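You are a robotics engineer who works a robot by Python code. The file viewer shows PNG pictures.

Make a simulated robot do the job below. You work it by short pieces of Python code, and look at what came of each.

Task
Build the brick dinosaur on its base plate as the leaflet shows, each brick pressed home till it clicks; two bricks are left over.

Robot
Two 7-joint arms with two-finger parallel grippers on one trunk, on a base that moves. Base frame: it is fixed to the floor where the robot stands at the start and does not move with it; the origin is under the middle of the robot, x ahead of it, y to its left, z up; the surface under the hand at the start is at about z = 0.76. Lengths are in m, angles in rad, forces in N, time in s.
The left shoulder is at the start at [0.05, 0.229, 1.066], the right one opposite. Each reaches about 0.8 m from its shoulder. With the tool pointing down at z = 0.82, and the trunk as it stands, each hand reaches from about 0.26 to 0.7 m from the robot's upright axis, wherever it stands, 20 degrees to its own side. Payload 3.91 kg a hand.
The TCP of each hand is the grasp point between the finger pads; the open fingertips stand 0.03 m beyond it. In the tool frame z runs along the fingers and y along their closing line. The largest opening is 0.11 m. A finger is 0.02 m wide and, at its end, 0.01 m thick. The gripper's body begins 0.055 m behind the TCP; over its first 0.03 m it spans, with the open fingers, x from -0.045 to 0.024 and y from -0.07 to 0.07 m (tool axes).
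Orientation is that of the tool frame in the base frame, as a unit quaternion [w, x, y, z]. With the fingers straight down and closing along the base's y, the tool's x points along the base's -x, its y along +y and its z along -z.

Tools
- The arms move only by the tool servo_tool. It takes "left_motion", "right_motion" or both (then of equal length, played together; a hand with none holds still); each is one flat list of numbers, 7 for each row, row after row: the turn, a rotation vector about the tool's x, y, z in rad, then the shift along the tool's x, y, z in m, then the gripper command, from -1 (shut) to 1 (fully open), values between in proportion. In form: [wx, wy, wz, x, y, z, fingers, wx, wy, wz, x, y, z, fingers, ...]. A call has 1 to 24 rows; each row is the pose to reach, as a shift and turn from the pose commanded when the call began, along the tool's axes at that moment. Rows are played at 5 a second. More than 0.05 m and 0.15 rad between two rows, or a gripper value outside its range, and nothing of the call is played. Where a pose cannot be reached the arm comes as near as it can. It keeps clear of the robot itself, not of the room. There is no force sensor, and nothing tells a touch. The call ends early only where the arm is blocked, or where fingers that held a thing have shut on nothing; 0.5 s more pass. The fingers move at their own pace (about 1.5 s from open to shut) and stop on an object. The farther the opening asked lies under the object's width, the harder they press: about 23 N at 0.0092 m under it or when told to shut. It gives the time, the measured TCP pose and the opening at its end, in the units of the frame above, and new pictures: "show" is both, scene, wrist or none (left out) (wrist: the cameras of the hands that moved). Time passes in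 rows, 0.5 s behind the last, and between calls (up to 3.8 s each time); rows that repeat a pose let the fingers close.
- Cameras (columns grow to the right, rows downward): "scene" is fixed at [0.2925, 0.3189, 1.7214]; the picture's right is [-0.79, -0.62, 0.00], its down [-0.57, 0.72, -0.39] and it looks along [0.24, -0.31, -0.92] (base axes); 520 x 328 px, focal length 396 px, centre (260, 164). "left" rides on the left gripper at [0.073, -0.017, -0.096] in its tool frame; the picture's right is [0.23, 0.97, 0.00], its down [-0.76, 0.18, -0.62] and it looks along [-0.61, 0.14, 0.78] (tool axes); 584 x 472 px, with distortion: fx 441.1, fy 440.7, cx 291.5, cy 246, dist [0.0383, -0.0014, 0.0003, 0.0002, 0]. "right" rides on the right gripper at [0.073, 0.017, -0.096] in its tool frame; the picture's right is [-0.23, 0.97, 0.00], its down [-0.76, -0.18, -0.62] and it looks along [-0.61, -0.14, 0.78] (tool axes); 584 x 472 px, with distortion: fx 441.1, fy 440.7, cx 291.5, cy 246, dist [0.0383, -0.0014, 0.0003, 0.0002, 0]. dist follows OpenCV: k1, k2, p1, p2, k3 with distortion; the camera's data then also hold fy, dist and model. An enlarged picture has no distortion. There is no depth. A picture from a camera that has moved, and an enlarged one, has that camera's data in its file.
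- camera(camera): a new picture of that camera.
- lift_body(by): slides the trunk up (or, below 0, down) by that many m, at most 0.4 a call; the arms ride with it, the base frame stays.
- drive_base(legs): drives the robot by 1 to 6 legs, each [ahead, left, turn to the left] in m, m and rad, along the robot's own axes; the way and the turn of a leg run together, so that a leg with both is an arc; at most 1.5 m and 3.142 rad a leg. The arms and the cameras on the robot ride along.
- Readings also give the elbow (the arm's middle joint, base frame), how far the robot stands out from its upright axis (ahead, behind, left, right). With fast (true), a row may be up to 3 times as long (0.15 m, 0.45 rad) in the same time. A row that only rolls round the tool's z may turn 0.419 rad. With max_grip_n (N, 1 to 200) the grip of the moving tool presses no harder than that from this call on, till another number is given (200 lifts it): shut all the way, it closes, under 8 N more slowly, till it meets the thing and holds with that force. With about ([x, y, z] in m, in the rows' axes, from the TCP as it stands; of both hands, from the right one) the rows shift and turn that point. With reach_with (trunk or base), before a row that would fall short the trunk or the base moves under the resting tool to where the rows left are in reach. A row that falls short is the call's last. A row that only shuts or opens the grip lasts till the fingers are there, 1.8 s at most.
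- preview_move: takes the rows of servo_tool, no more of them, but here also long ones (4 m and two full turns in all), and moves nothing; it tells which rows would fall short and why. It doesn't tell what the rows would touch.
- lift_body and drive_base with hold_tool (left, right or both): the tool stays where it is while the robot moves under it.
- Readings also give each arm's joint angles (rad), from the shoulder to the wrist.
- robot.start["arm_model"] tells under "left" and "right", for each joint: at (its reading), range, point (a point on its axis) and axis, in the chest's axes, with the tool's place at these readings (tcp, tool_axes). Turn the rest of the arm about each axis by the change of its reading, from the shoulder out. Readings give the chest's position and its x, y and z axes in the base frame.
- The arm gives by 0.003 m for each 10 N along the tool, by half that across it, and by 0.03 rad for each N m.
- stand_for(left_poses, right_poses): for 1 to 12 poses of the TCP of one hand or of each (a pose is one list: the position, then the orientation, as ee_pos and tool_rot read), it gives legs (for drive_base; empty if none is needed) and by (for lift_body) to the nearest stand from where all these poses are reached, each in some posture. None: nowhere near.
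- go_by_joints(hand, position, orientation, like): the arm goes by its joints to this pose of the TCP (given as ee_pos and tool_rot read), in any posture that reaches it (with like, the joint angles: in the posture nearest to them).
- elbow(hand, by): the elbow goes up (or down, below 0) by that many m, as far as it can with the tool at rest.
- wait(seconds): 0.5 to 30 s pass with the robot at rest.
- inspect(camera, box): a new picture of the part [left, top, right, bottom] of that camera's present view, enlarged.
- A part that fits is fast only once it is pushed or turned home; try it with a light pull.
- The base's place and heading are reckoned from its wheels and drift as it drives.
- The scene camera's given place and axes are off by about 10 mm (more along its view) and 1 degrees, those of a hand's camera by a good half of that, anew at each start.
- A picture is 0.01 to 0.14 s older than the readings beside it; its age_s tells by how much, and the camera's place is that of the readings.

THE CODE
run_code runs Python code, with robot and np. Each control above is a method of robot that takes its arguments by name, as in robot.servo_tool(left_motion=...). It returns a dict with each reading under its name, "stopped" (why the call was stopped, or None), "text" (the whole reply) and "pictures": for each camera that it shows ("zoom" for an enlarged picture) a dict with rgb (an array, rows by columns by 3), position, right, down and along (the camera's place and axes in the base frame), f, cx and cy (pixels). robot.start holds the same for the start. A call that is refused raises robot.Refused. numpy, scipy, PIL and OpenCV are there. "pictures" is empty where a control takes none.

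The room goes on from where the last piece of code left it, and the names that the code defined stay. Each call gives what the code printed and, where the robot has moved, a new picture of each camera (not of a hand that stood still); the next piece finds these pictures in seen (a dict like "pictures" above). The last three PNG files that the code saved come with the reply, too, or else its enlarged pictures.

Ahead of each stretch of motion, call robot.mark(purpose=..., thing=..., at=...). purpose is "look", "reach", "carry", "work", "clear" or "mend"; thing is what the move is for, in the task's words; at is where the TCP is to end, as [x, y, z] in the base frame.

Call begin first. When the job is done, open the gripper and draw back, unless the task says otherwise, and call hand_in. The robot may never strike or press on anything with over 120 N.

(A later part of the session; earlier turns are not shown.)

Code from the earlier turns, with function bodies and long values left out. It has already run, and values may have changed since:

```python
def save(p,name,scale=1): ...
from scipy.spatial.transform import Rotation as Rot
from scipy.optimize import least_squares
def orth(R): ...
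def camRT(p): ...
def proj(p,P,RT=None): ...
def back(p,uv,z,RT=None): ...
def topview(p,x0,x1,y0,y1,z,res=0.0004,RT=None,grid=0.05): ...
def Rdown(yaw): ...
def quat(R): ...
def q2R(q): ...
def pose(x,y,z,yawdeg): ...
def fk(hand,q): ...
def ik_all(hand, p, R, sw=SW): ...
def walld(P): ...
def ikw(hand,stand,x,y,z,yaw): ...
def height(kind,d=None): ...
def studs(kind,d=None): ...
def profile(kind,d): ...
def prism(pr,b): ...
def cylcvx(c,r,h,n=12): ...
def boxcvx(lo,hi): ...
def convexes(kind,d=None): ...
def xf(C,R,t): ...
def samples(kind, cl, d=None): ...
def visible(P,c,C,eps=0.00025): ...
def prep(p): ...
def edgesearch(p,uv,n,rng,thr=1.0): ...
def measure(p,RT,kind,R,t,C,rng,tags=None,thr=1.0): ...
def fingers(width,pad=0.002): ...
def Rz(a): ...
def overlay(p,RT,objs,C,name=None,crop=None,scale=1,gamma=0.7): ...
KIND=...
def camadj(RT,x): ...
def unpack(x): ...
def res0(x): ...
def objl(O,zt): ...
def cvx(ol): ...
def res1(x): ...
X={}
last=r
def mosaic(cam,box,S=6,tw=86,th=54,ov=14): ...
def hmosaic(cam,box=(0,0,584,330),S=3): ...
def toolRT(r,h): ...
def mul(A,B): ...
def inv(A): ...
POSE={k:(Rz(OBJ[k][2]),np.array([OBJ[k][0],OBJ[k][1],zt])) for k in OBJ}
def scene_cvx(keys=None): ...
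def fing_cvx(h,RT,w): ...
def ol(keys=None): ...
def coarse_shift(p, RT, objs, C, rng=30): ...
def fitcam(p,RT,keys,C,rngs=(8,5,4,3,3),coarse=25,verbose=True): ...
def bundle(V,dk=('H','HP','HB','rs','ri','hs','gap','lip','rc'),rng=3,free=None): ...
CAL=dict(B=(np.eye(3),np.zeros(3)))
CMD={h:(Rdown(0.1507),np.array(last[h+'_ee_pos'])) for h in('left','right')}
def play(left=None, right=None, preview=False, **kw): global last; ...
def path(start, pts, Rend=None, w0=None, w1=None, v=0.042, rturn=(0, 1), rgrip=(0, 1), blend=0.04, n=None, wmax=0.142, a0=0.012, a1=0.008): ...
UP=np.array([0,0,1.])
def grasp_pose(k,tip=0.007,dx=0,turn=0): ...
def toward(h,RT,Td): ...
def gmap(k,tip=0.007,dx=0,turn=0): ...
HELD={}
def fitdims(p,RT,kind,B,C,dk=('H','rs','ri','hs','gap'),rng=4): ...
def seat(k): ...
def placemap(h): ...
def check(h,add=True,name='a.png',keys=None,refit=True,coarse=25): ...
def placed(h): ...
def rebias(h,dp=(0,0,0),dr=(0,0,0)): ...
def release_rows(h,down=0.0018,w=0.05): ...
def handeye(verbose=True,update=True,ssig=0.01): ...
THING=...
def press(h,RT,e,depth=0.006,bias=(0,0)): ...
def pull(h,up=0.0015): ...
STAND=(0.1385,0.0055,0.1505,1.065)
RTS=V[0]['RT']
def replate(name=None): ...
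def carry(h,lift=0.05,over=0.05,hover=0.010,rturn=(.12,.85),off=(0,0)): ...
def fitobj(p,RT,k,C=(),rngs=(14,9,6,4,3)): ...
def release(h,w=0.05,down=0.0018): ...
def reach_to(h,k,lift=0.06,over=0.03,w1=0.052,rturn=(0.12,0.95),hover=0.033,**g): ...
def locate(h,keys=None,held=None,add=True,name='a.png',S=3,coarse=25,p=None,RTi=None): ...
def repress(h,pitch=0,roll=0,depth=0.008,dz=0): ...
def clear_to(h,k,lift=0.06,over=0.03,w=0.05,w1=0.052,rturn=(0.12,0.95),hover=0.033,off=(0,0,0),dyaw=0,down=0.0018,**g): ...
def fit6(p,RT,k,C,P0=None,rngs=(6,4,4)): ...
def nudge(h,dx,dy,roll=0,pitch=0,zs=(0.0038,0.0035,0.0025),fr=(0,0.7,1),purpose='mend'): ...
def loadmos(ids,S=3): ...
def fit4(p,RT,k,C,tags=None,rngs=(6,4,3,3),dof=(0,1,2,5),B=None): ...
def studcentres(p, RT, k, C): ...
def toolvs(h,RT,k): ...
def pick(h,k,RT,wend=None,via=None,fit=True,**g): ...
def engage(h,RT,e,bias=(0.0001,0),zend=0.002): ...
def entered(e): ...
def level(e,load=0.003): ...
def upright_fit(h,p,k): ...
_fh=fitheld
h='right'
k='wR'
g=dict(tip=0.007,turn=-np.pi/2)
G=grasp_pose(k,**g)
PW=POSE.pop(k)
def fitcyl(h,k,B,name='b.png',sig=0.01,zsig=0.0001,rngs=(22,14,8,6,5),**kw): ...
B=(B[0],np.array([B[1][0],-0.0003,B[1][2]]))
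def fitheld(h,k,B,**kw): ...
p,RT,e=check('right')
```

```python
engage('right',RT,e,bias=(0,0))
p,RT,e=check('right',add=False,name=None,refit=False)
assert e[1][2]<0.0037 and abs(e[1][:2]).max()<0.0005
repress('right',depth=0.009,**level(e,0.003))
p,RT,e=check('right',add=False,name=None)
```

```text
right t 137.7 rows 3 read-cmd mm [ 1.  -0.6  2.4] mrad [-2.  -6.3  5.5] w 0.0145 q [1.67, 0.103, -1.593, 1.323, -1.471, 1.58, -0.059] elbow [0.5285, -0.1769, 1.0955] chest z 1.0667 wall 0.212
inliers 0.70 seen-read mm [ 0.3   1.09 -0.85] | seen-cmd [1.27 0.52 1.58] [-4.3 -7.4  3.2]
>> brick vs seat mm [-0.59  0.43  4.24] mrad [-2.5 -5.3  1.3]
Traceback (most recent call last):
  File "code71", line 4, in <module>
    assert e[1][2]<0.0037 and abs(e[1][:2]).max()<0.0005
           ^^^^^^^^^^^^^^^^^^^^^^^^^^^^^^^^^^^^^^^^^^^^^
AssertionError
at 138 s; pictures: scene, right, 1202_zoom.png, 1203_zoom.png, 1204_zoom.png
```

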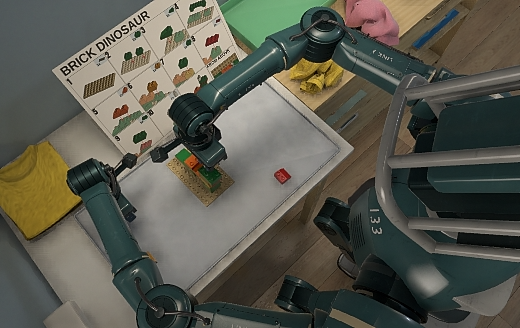

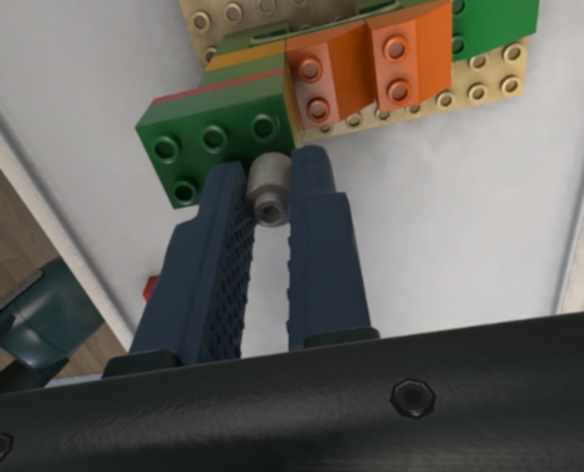

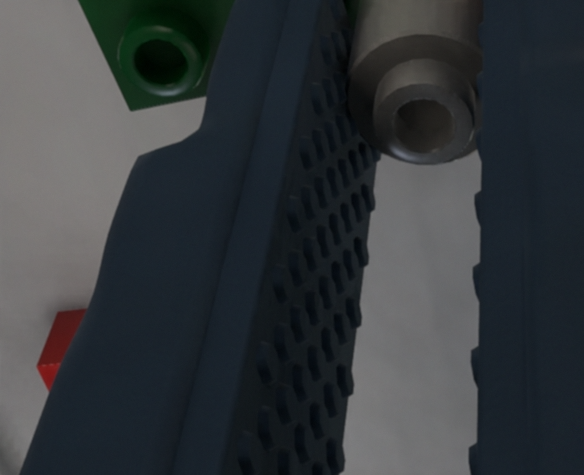

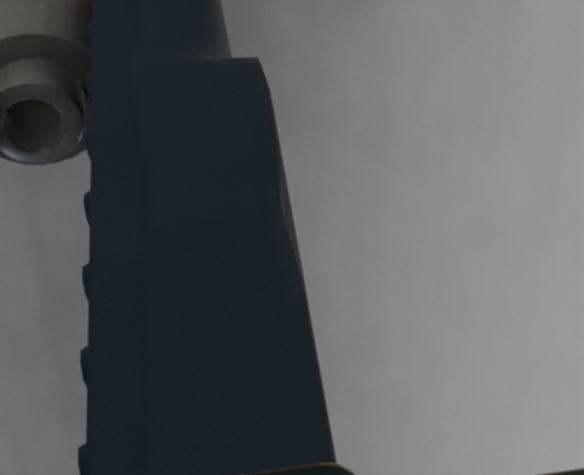

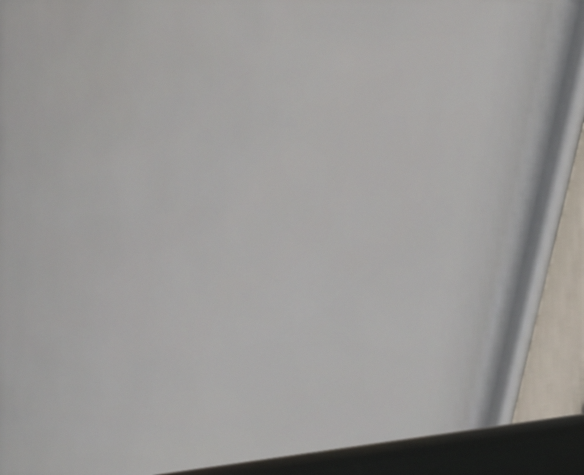

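```python
nudge('right',0.0006,-0.00045,roll=0.001,pitch=0.003,zs=(0.0037,0.002),fr=(1,1),purpose='carry')
p,RT,e=check('right',add=False,name=None)
assert e[1][2]<0.0037 and abs(e[1][:2]).max()<0.0005
repress('right',depth=0.009,**level(e,0.003))
p,RT,e=check('right',add=False,name=None)
```

```text
right t 138.3 rows 2 read-cmd mm [-0.3  0.2  1.8] mrad [ 2.6 -3.9 -7.3] w 0.0145 q [1.667, 0.108, -1.592, 1.325, -1.47, 1.574, -0.054] elbow [0.5316, -0.1822, 1.0939] chest z 1.0665 wall 0.212
held wR n 67 / 68 med 0.5 pos [-0.7  -0.31 36.95] d [-0.02 -0.02 -0.01 -0.13  0.94]
inliers 0.71 seen-read mm [ 1.68  0.16 -1.14] | seen-cmd [1.42 0.38 0.69] [ 2.7 -5.  -7.2]
>> brick vs seat mm [0.03 0.09 3.33] mrad [ 4.9  2.  -9.1]
right t 139.3 rows 4 read-cmd mm [1.2 1.2 8.2] mrad [ 2.7 -3.1  2.7] w 0.0145 q [1.658, 0.103, -1.595, 1.314, -1.473, 1.573, -0.066] elbow [0.5295, -0.1785, 1.0939] chest z 1.067 wall 0.212
held wR n 68 / 68 med 0.58 pos [-0.75 -0.33 36.96] d [-0.02 -0.04 -0.02 -1.35  1.19]
inliers 0.69 seen-read mm [ 0.22 -0.76  0.08] | seen-cmd [1.38 0.45 8.32] [ 0.6 -5.3  1.4]
>> brick vs seat mm [-0.02  0.04 -0.06] mrad [-1.4  4.4 -0.5]
at 139 s; pictures: scene, right, b.png
```

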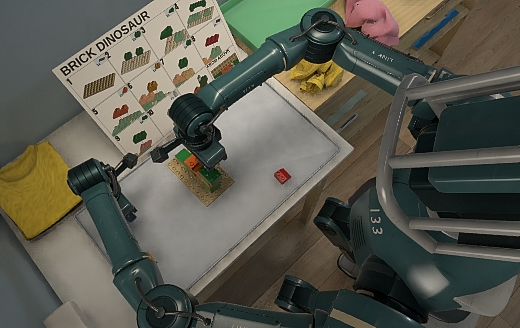

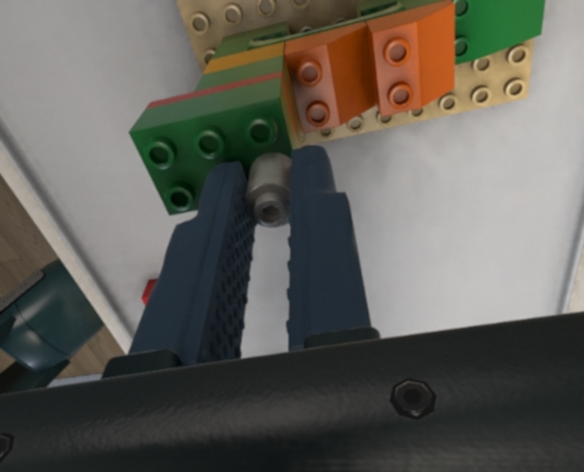

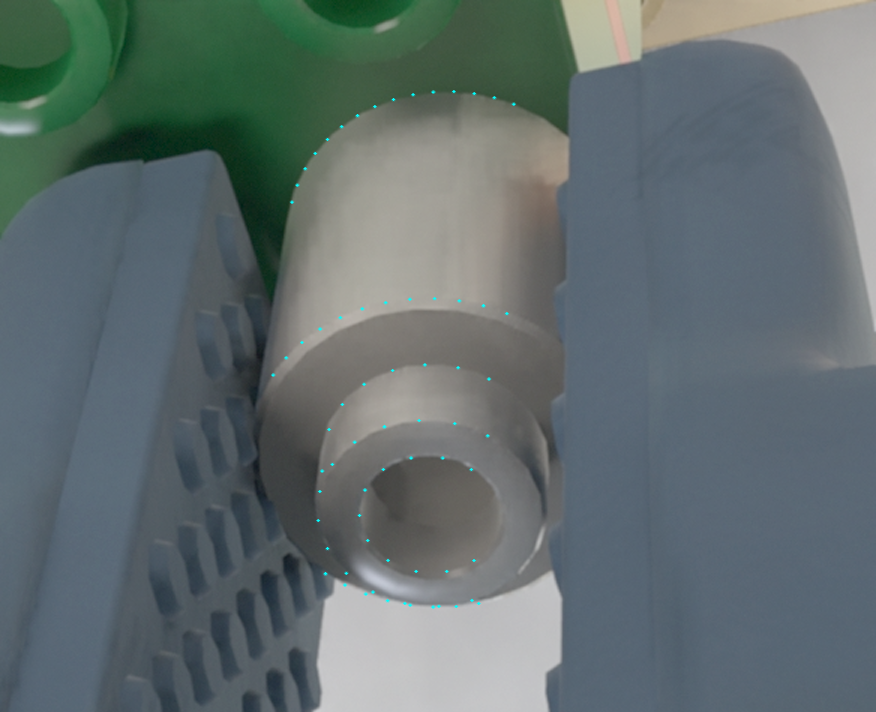

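```python
pull('right',up=0.001); p,RT,e=check('right',add=False,name=None)
```

```text
right t 140.0 rows 2 read-cmd mm [ 1.1  1.  -1.4] mrad [-1.3  1.4  2.7] w 0.0145 q [1.662, 0.103, -1.595, 1.316, -1.468, 1.578, -0.066] elbow [0.5299, -0.179, 1.0954] chest z 1.0662 wall 0.212
held wR n 67 / 67 med 0.52 pos [-0.78 -0.35 36.98] d [-0.02 -0.03 -0.01 -1.29  0.88]
inliers 0.69 seen-read mm [ 0.42 -0.44 -0.22] | seen-cmd [ 1.48  0.58 -1.58] [-1.9 -3.1  0.8]
>> brick vs seat mm [-0.03  0.04  0.03] mrad [-5.5  7.1 -1.1]
at 140 s; pictures: scene, b.png
```

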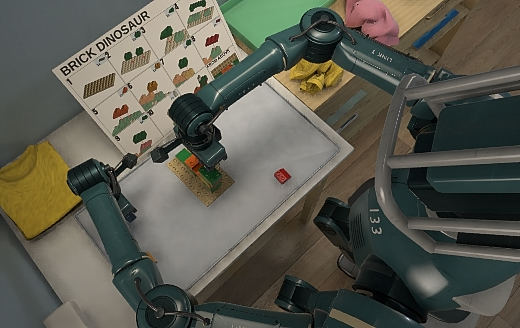

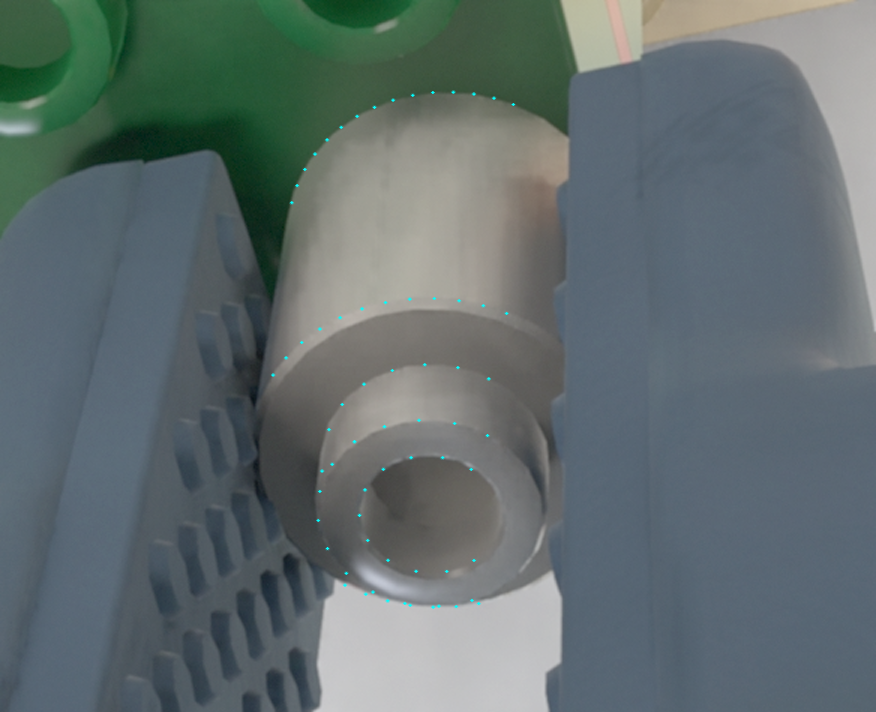

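```python
kk=placed('right'); rows,st=release_rows('right',w=0.036,down=0.0016); end=np.array([0.54,-0.15,0.97])
rows+=path(st,[st[1]+0.055*UP,end],st[0],0.036,0.11,rgrip=(.05,.8))
robot.mark(purpose='clear',thing=THING[kk],at=end.tolist()); play(right=rows)
replate()
h='left'; k='wL'; g=dict(tip=0.007,turn=np.pi/2)
p,RT=locate(h,add=False,name=None)
RT=upright_fit(h,p,k) if np.linalg.norm(mul(CAL['B'],mul(RT,inv(X[h])))[1]-CMD[h][1])>0.003 else RT
PW=POSE[k]
pick(h,k,RT,fit=False,**g)
B=HELD[h][1]; POSE[k]=PW
fitcyl(h,k,B,name=None,sig=0.1,zsig=0.01)
del POSE[k]
p,RT=locate(h,keys=['y32'],held=(k,mul(inv(X[h]),B)),add=False)
B1=fitcyl(h,k,B,sig=0.003)
```

```text
right t 143.6 rows 14 read-cmd mm [ 0.1 -0.1  0.6] mrad [-1.3  1.4 -4.4] w 0.1094 q [1.77, 0.983, -1.478, 2.098, -1.332, 1.735, -0.127] elbow [0.4411, -0.4254, 1.1052] chest z 1.0673 wall 0.213
plate moved since start mm [-4.56 -3.12  0.  ] mrad -4.2 med 0.38
inliers 0.84 seen-read mm [ 1.34 -1.04 -0.46] | seen-cmd [ 0.69  0.01 -0.24] [0.1 6.7 1.9]
left t 145.3 rows 5 read-cmd mm [-1.3  1.3  1.1] mrad [ 0.8 -3.3  2.1] w 0.0146 q [1.431, 0.408, -1.566, 0.908, -1.642, 1.445, -1.361] elbow [0.424, 0.3911, 1.028] chest z 1.0673 wall 0.208
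held wL n 72 / 72 med 0.36 pos [-0.85  0.32 37.21] d [-0.32  0.85 -0.21  7.04 12.88]
inliers 0.95 seen-read mm [ 1.92 -2.35 -0.06] | seen-cmd [ 0.67 -1.09  1.02] [ 2.9 -4.6  2.4]
held wL n 71 / 71 med 0.62 pos [-0.64  0.07 37.01] d [-0.07  0.64 -0.01  1.75  1.77]
at 145 s; pictures: scene, right, left, a.png, b.png
```

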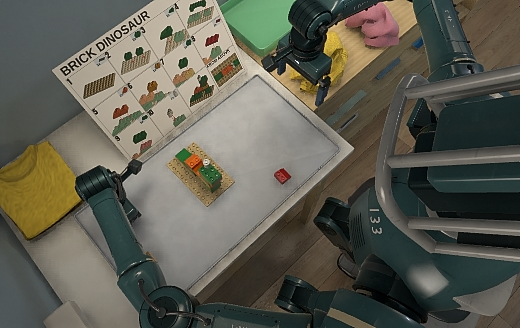

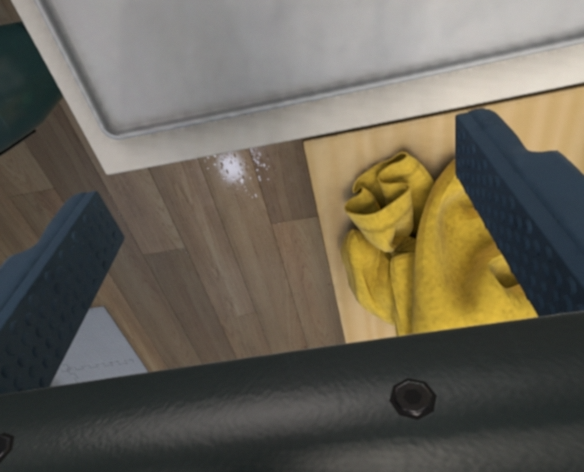

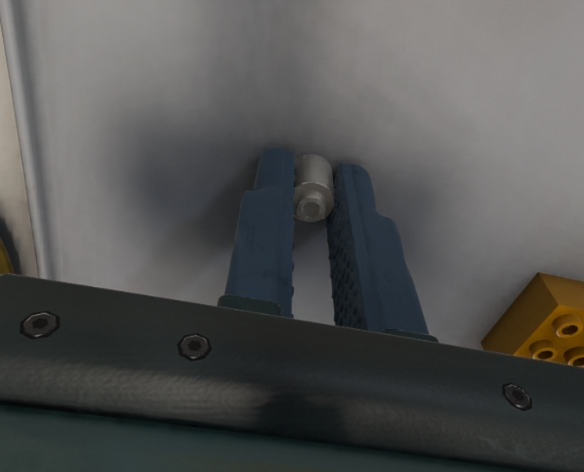

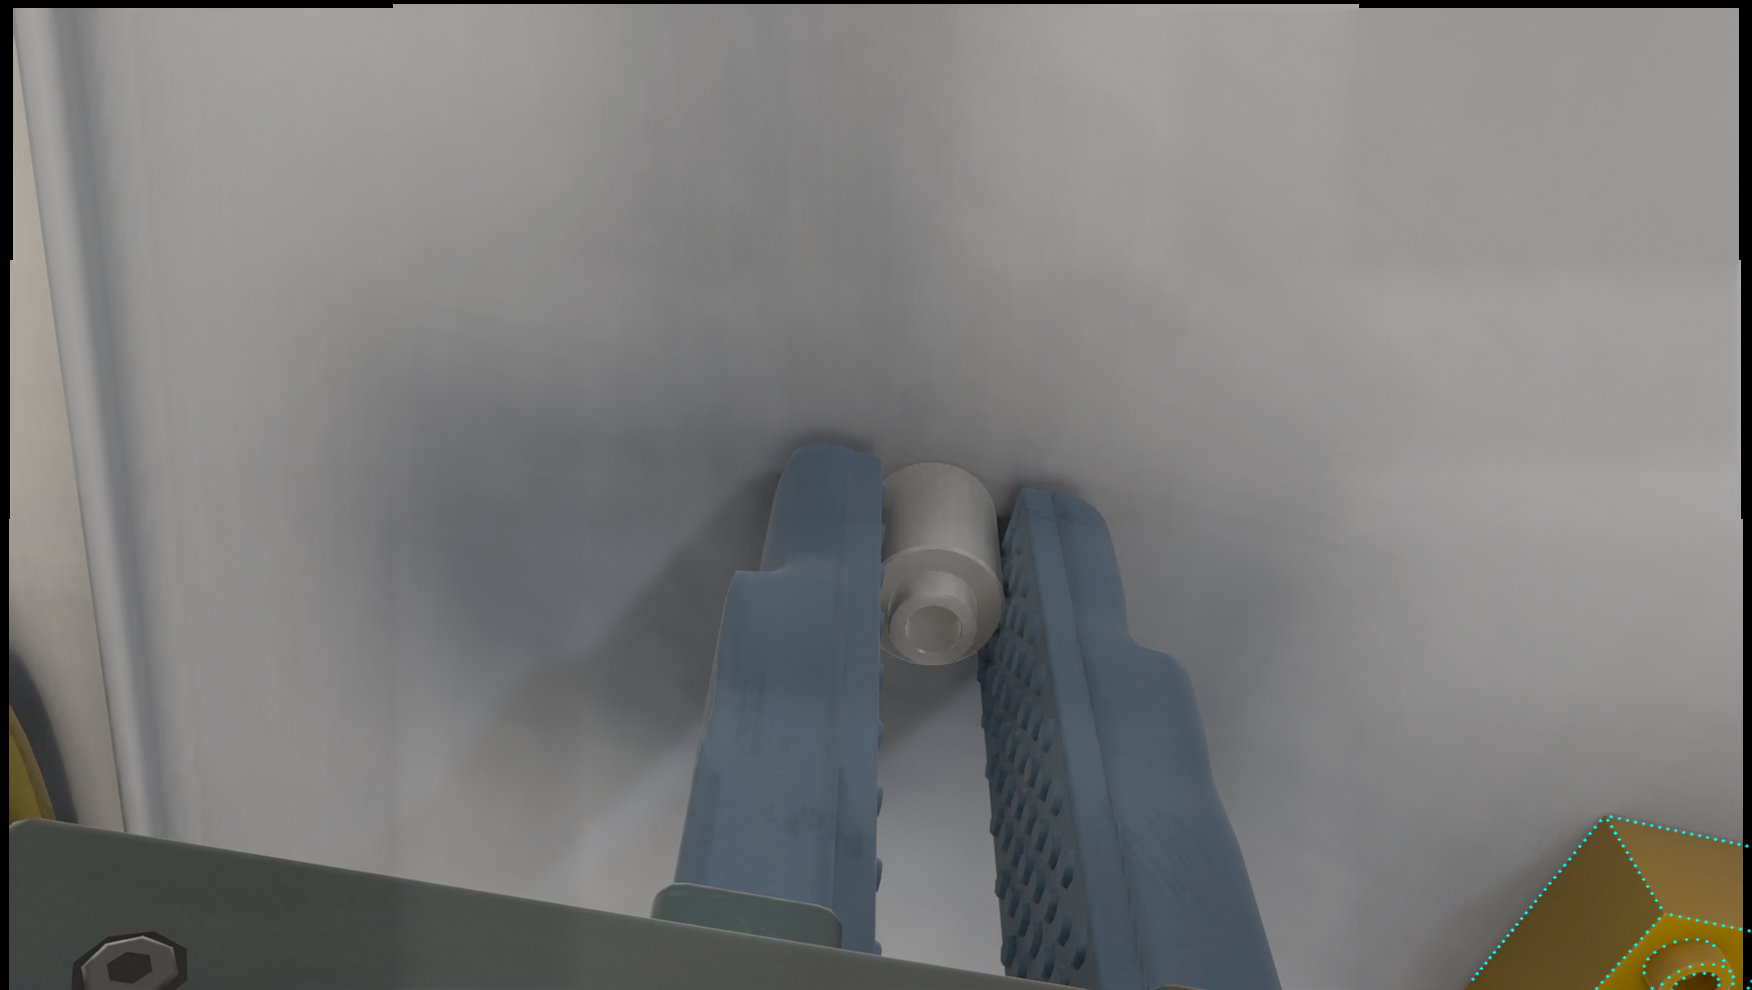

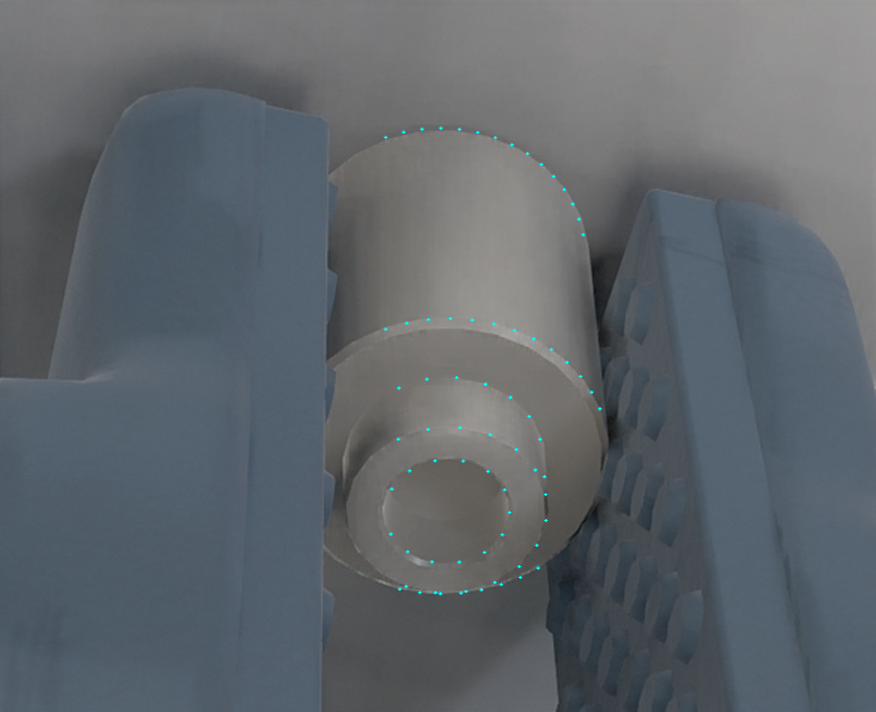

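```python
HELD[h]=(k,B1)
carry('left',0.10,0.042,off=(0,0.004))
p,RT,e=check('left')
```

```text
left t 148.4 rows 13 read-cmd mm [-0.6  0.9  0.7] mrad [ 0.1 -5.4  2.7] w 0.0145 q [1.607, 0.356, -1.492, 1.513, -1.545, 1.66, -0.705] elbow [0.4373, 0.3736, 1.0747] chest z 1.0673 wall 0.223
held wL n 71 / 71 med 0.54 pos [-0.55  0.08 37.02] d [-0.01 -0.08 -0.01 -1.95  1.73]
inliers 0.80 seen-read mm [-0.09 -2.1  -0.58] | seen-cmd [-0.73 -1.19  0.13] [ 2.8 -7.3 -0.3]
>> brick vs seat mm [-0.31  2.78 10.13] mrad [ 1.9 -5.1 -0.3]
at 148 s; pictures: scene, left, b.png, a.png
```

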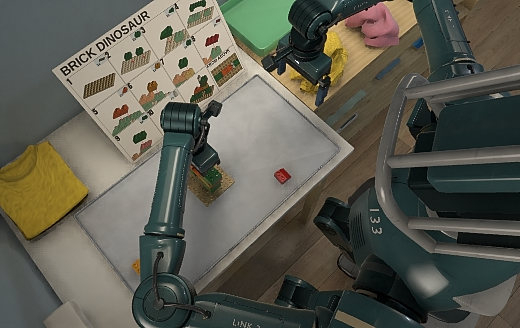

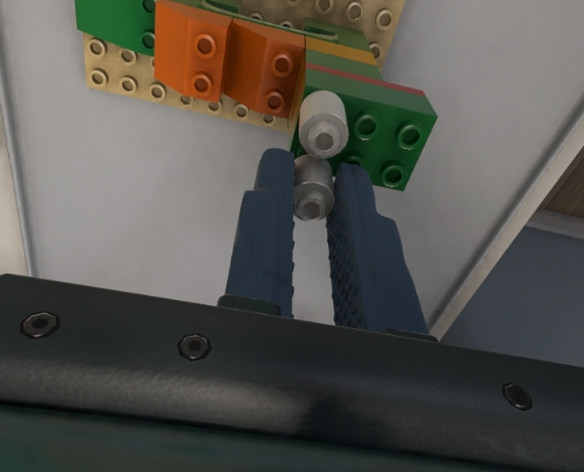

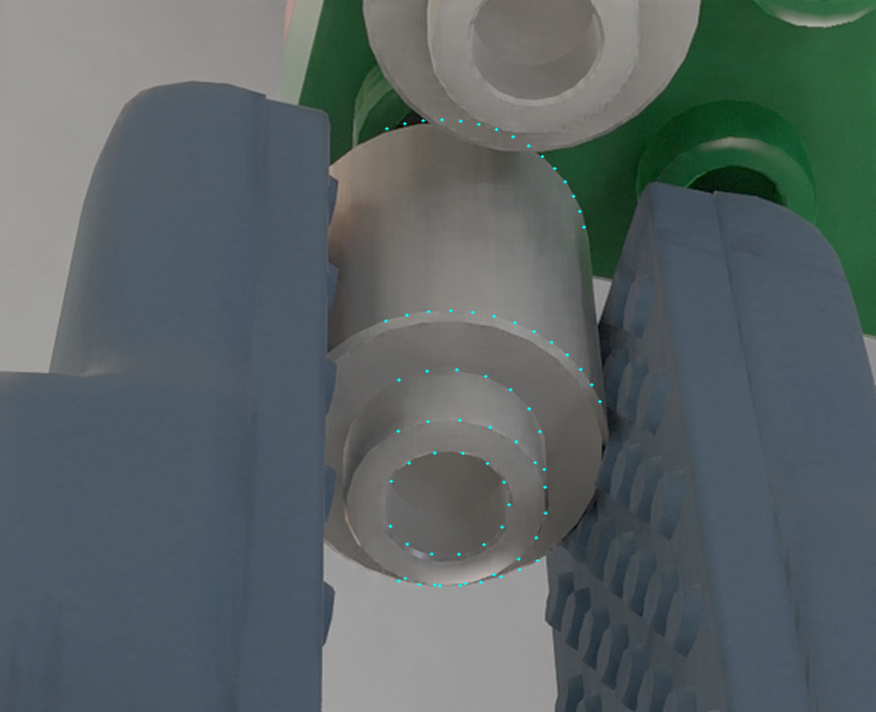

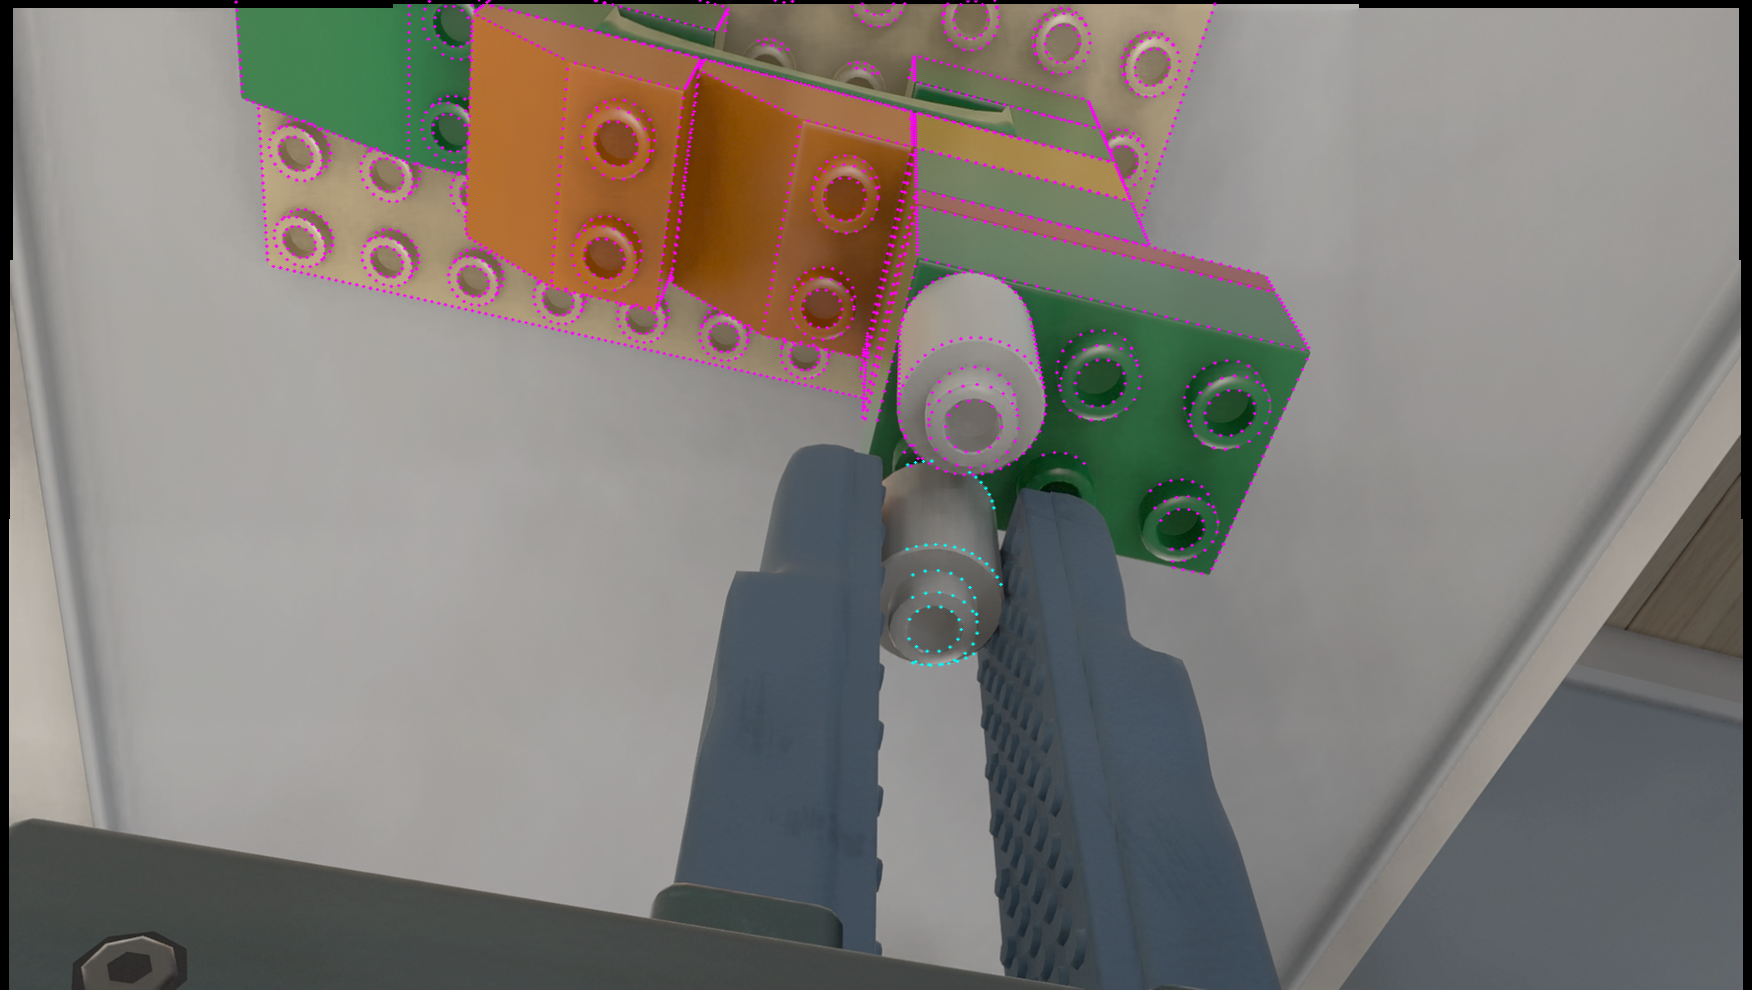

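```python
fit4(p,RT,'wR',[],dof=(2,))
engage('left',RT,e,bias=(0,0.0001))
p,RT,e=check('left',add=False,name=None,refit=False)
assert e[1][2]<0.0038 and abs(e[1][:2]).max()<0.0005
repress('left',depth=0.009,**level(e,0.002))
p,RT,e=check('left',add=False,refit=False)
```

```text
wR None n 142 med 0.61 [ 0.    0.   -0.09] [0. 0. 0.]
left t 149.3 rows 3 read-cmd mm [-1.6  0.2  1.8] mrad [-0.7 -6.6  2.4] w 0.0145 q [1.595, 0.353, -1.497, 1.515, -1.555, 1.648, -0.7] elbow [0.4347, 0.3733, 1.0792] chest z 1.0674 wall 0.224
inliers 0.79 seen-read mm [ 0.97 -1.72 -0.44] | seen-cmd [-0.63 -1.5   1.39] [  3.8 -10.5   1.1]
>> brick vs seat mm [ 0.19 -0.19  3.27] mrad [ 2.3 -5.6  1.4]
left t 150.2 rows 4 read-cmd mm [-1.1 -0.1 10.5] mrad [ 1.9 -5.2  2.4] w 0.0145 q [1.588, 0.347, -1.501, 1.501, -1.555, 1.648, -0.707] elbow [0.4333, 0.3703, 1.0718] chest z 1.0684 wall 0.227
inliers 0.79 seen-read mm [ 0.58 -1.43 -1.2 ] | seen-cmd [-0.53 -1.54  9.33] [ 4.6 -7.6  1.6]
>> brick vs seat mm [ 0.18 -0.19  0.2 ] mrad [1.4 2.8 1.9]
at 150 s; pictures: scene, left, a.png
```

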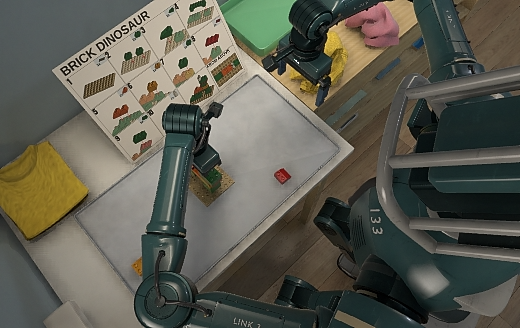

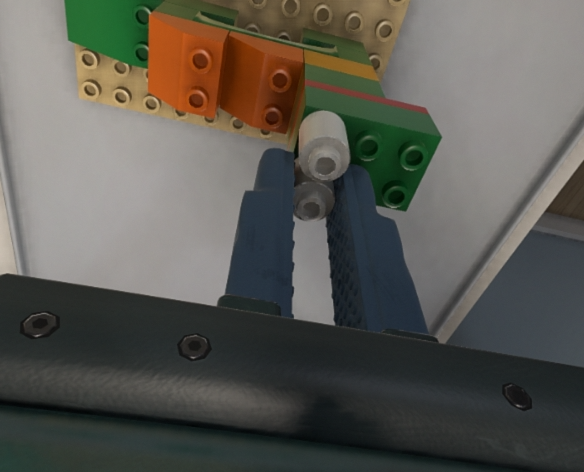

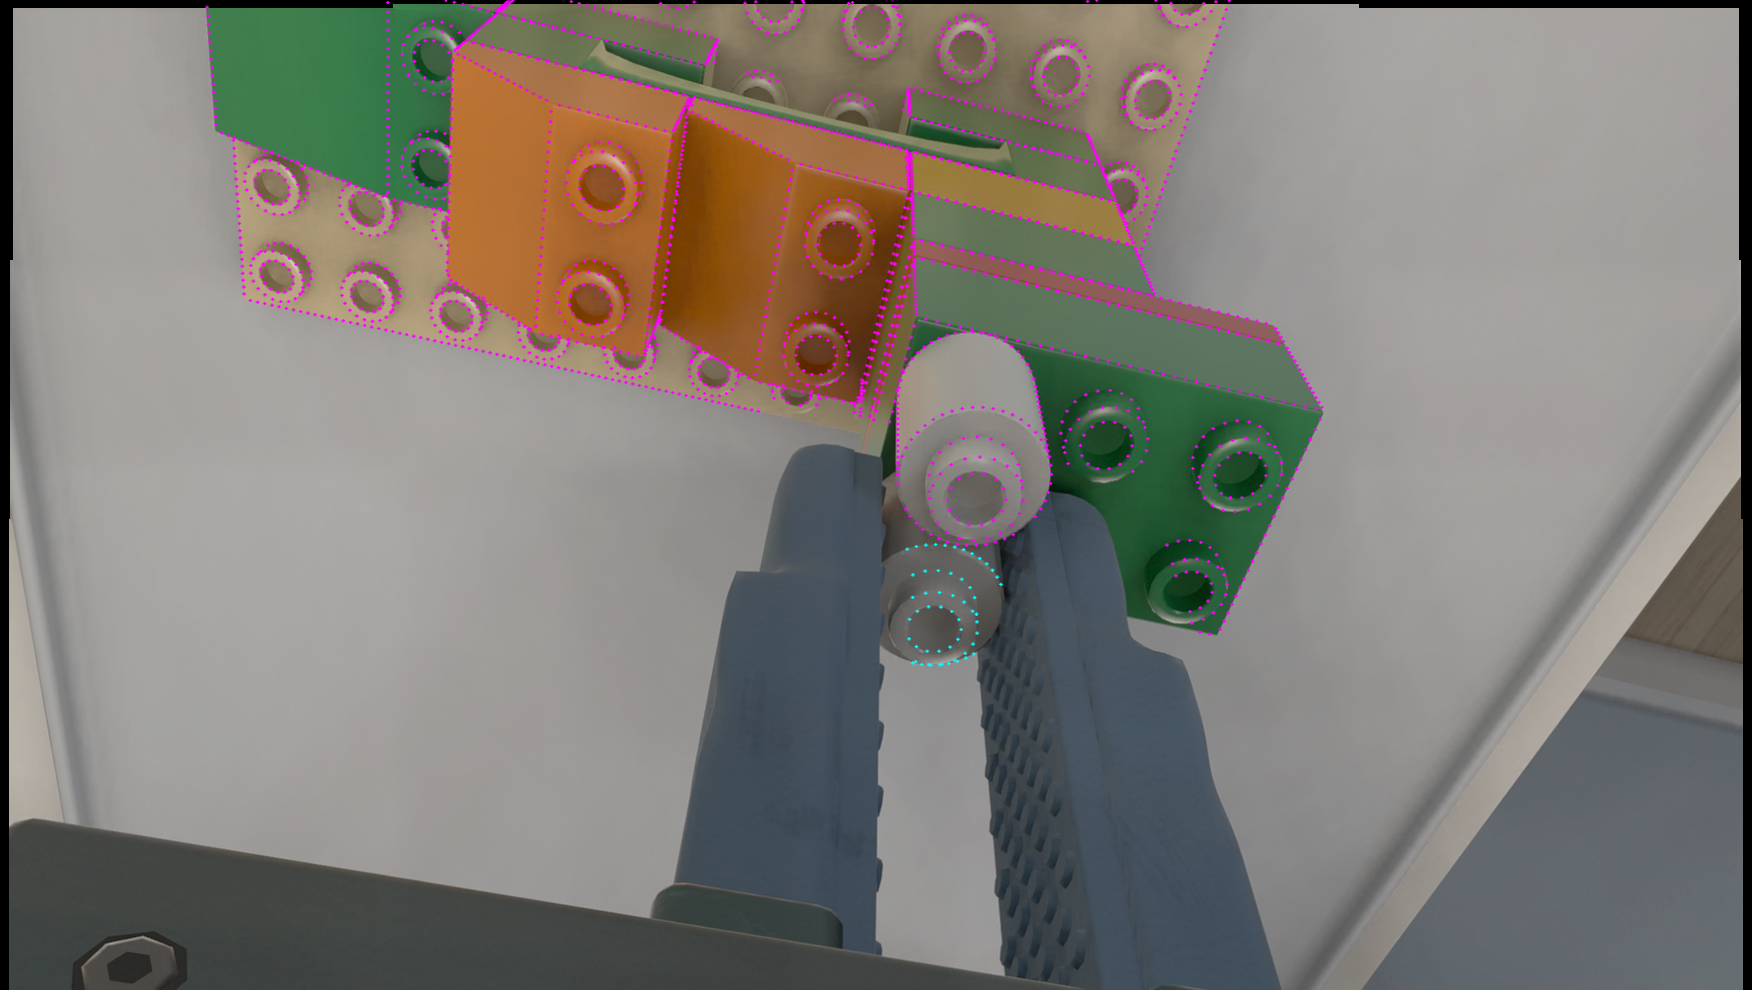

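```python
POSE['wL']=seat('wL')
z=robot.inspect(camera='left',box=[255,125,383,229])['pictures']['zoom']
for k in('wR','wL'): studcentres(z,RT,k,xf(convexes('cyl'),*POSE[k]))
studcentres(p,RT,'head',scene_cvx(['head','wR','wL'])+fing_cvx('left',RT,.0145))
del POSE['wL']
pull('left',up=0.001); p,RT,e=check('left',add=False,name=None,refit=False)
save(z,'b.png',1.5)
```

```text
wR 
 [[ 0.    0.    0.18 -0.04 -0.03  0.03 -0.2   0.51]]
wL 
 [[ 0.    0.    0.25 -0.08  0.    0.02 -0.2   0.65]]
head 
 [[-16.    -8.     0.03  -0.     0.     0.05  -0.4    0.44]
 [  0.    -8.     0.01  -0.05  -0.03   0.06  -0.29   0.44]]
left t 150.9 rows 2 read-cmd mm [-1.  -0.2  0.7] mrad [2.3 0.5 0.9] w 0.0145 q [1.592, 0.347, -1.499, 1.504, -1.552, 1.651, -0.705] elbow [0.4333, 0.3703, 1.0718] chest z 1.0671 wall 0.227
inliers 0.79 seen-read mm [ 0.55 -1.39 -1.29] | seen-cmd [-0.45 -1.6  -0.56] [ 5.5 -5.5  1.1]
>> brick vs seat mm [ 0.18 -0.22  0.32] mrad [1.9 5.  1.3]
at 151 s; pictures: scene, b.png
```

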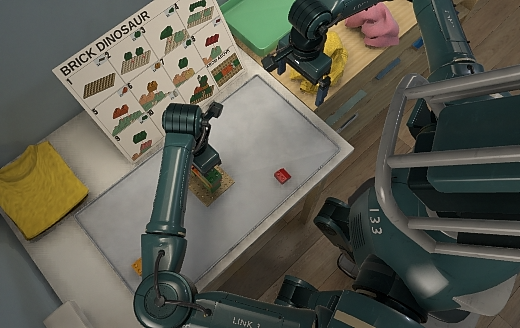

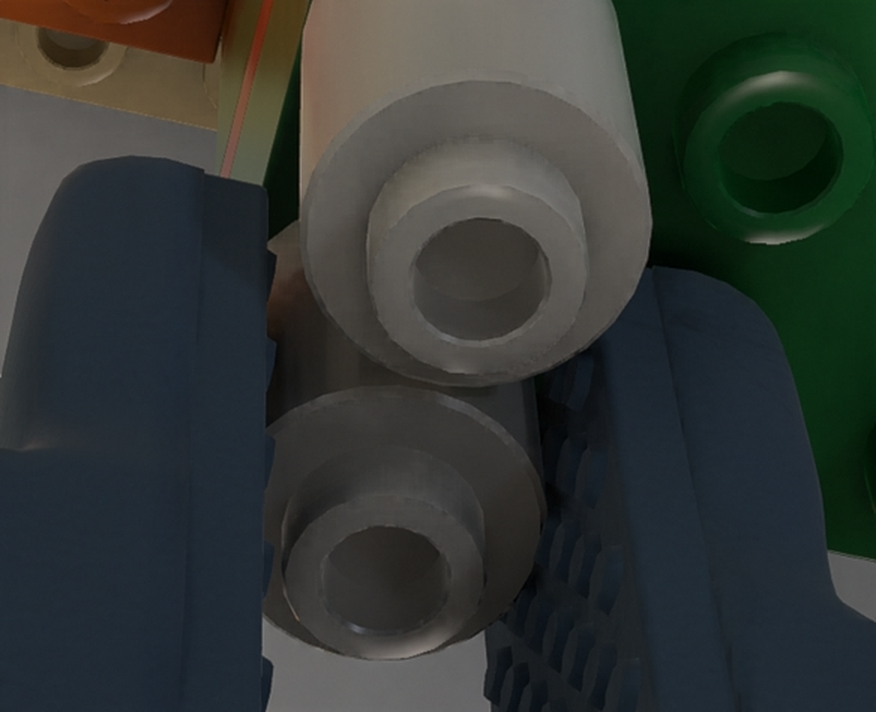

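```python
end=np.array([0.62,0.33,0.98]); q,mg,E,d=ikw('left',STAND,*end,82); print(walld(E).min()); assert walld(E).min()>0.1
kk=placed('left'); rows,st=release_rows('left',w=0.036,down=0.0016)
rows+=path(st,[st[1]+0.06*UP,end],st[0],0.036,0.11,rgrip=(.05,.8))
robot.mark(purpose='clear',thing=THING[kk],at=end.tolist()); play(left=rows)
replate()
F=mosaic('scene',[80,80,340,310]); save(F,'a.png')
C=scene_cvx()
for k in('y32','rs'):
    try: fit4(F,RTS,k,C,dof=(0,1,5))
    except Exception as ex: print(k,ex)
for k in('head','wR','wL','oL','tail'): fit4(F,RTS,k,C,dof=(2,))
z=robot.inspect(camera='scene',box=[160,138,240,208])['pictures']['zoom']; z['rgb']=(255*(z['rgb']/255.)**.75).astype(np.uint8); save(z,'b.png',2.5)
```

```text
0.14370469574115705
left t 154.3 rows 13 read-cmd mm [-0.6  0.9  1.3] mrad [ 0.8 -0.8 -0.4] w 0.1098 q [1.702, 0.737, -1.44, 1.428, -1.499, 1.806, -1.157] elbow [0.3624, 0.4658, 1.1014] chest z 1.0676 wall 0.145
plate moved since start mm [-4.87 -2.89  0.  ] mrad -6.3 med 0.39
y32 None n 495 med 0.23 [-0.02  0.05  0.  ] [ 0.   0.  -1.4]
rs None n 300 med 0.2 [0.02 0.11 0.  ] [ 0.   0.  -2.9]
head None n 379 med 0.66 [0.   0.   1.72] [0. 0. 0.]
wR None n 137 med 0.88 [0.   0.   1.99] [0. 0. 0.]
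wL None n 146 med 1.13 [0.   0.   2.15] [0. 0. 0.]
oL None n 272 med 0.41 [0.   0.   0.98] [0. 0. 0.]
tail None n 188 med 0.26 [0.   0.   0.08] [0. 0. 0.]
at 154 s; pictures: scene, left, a.png, b.png
```

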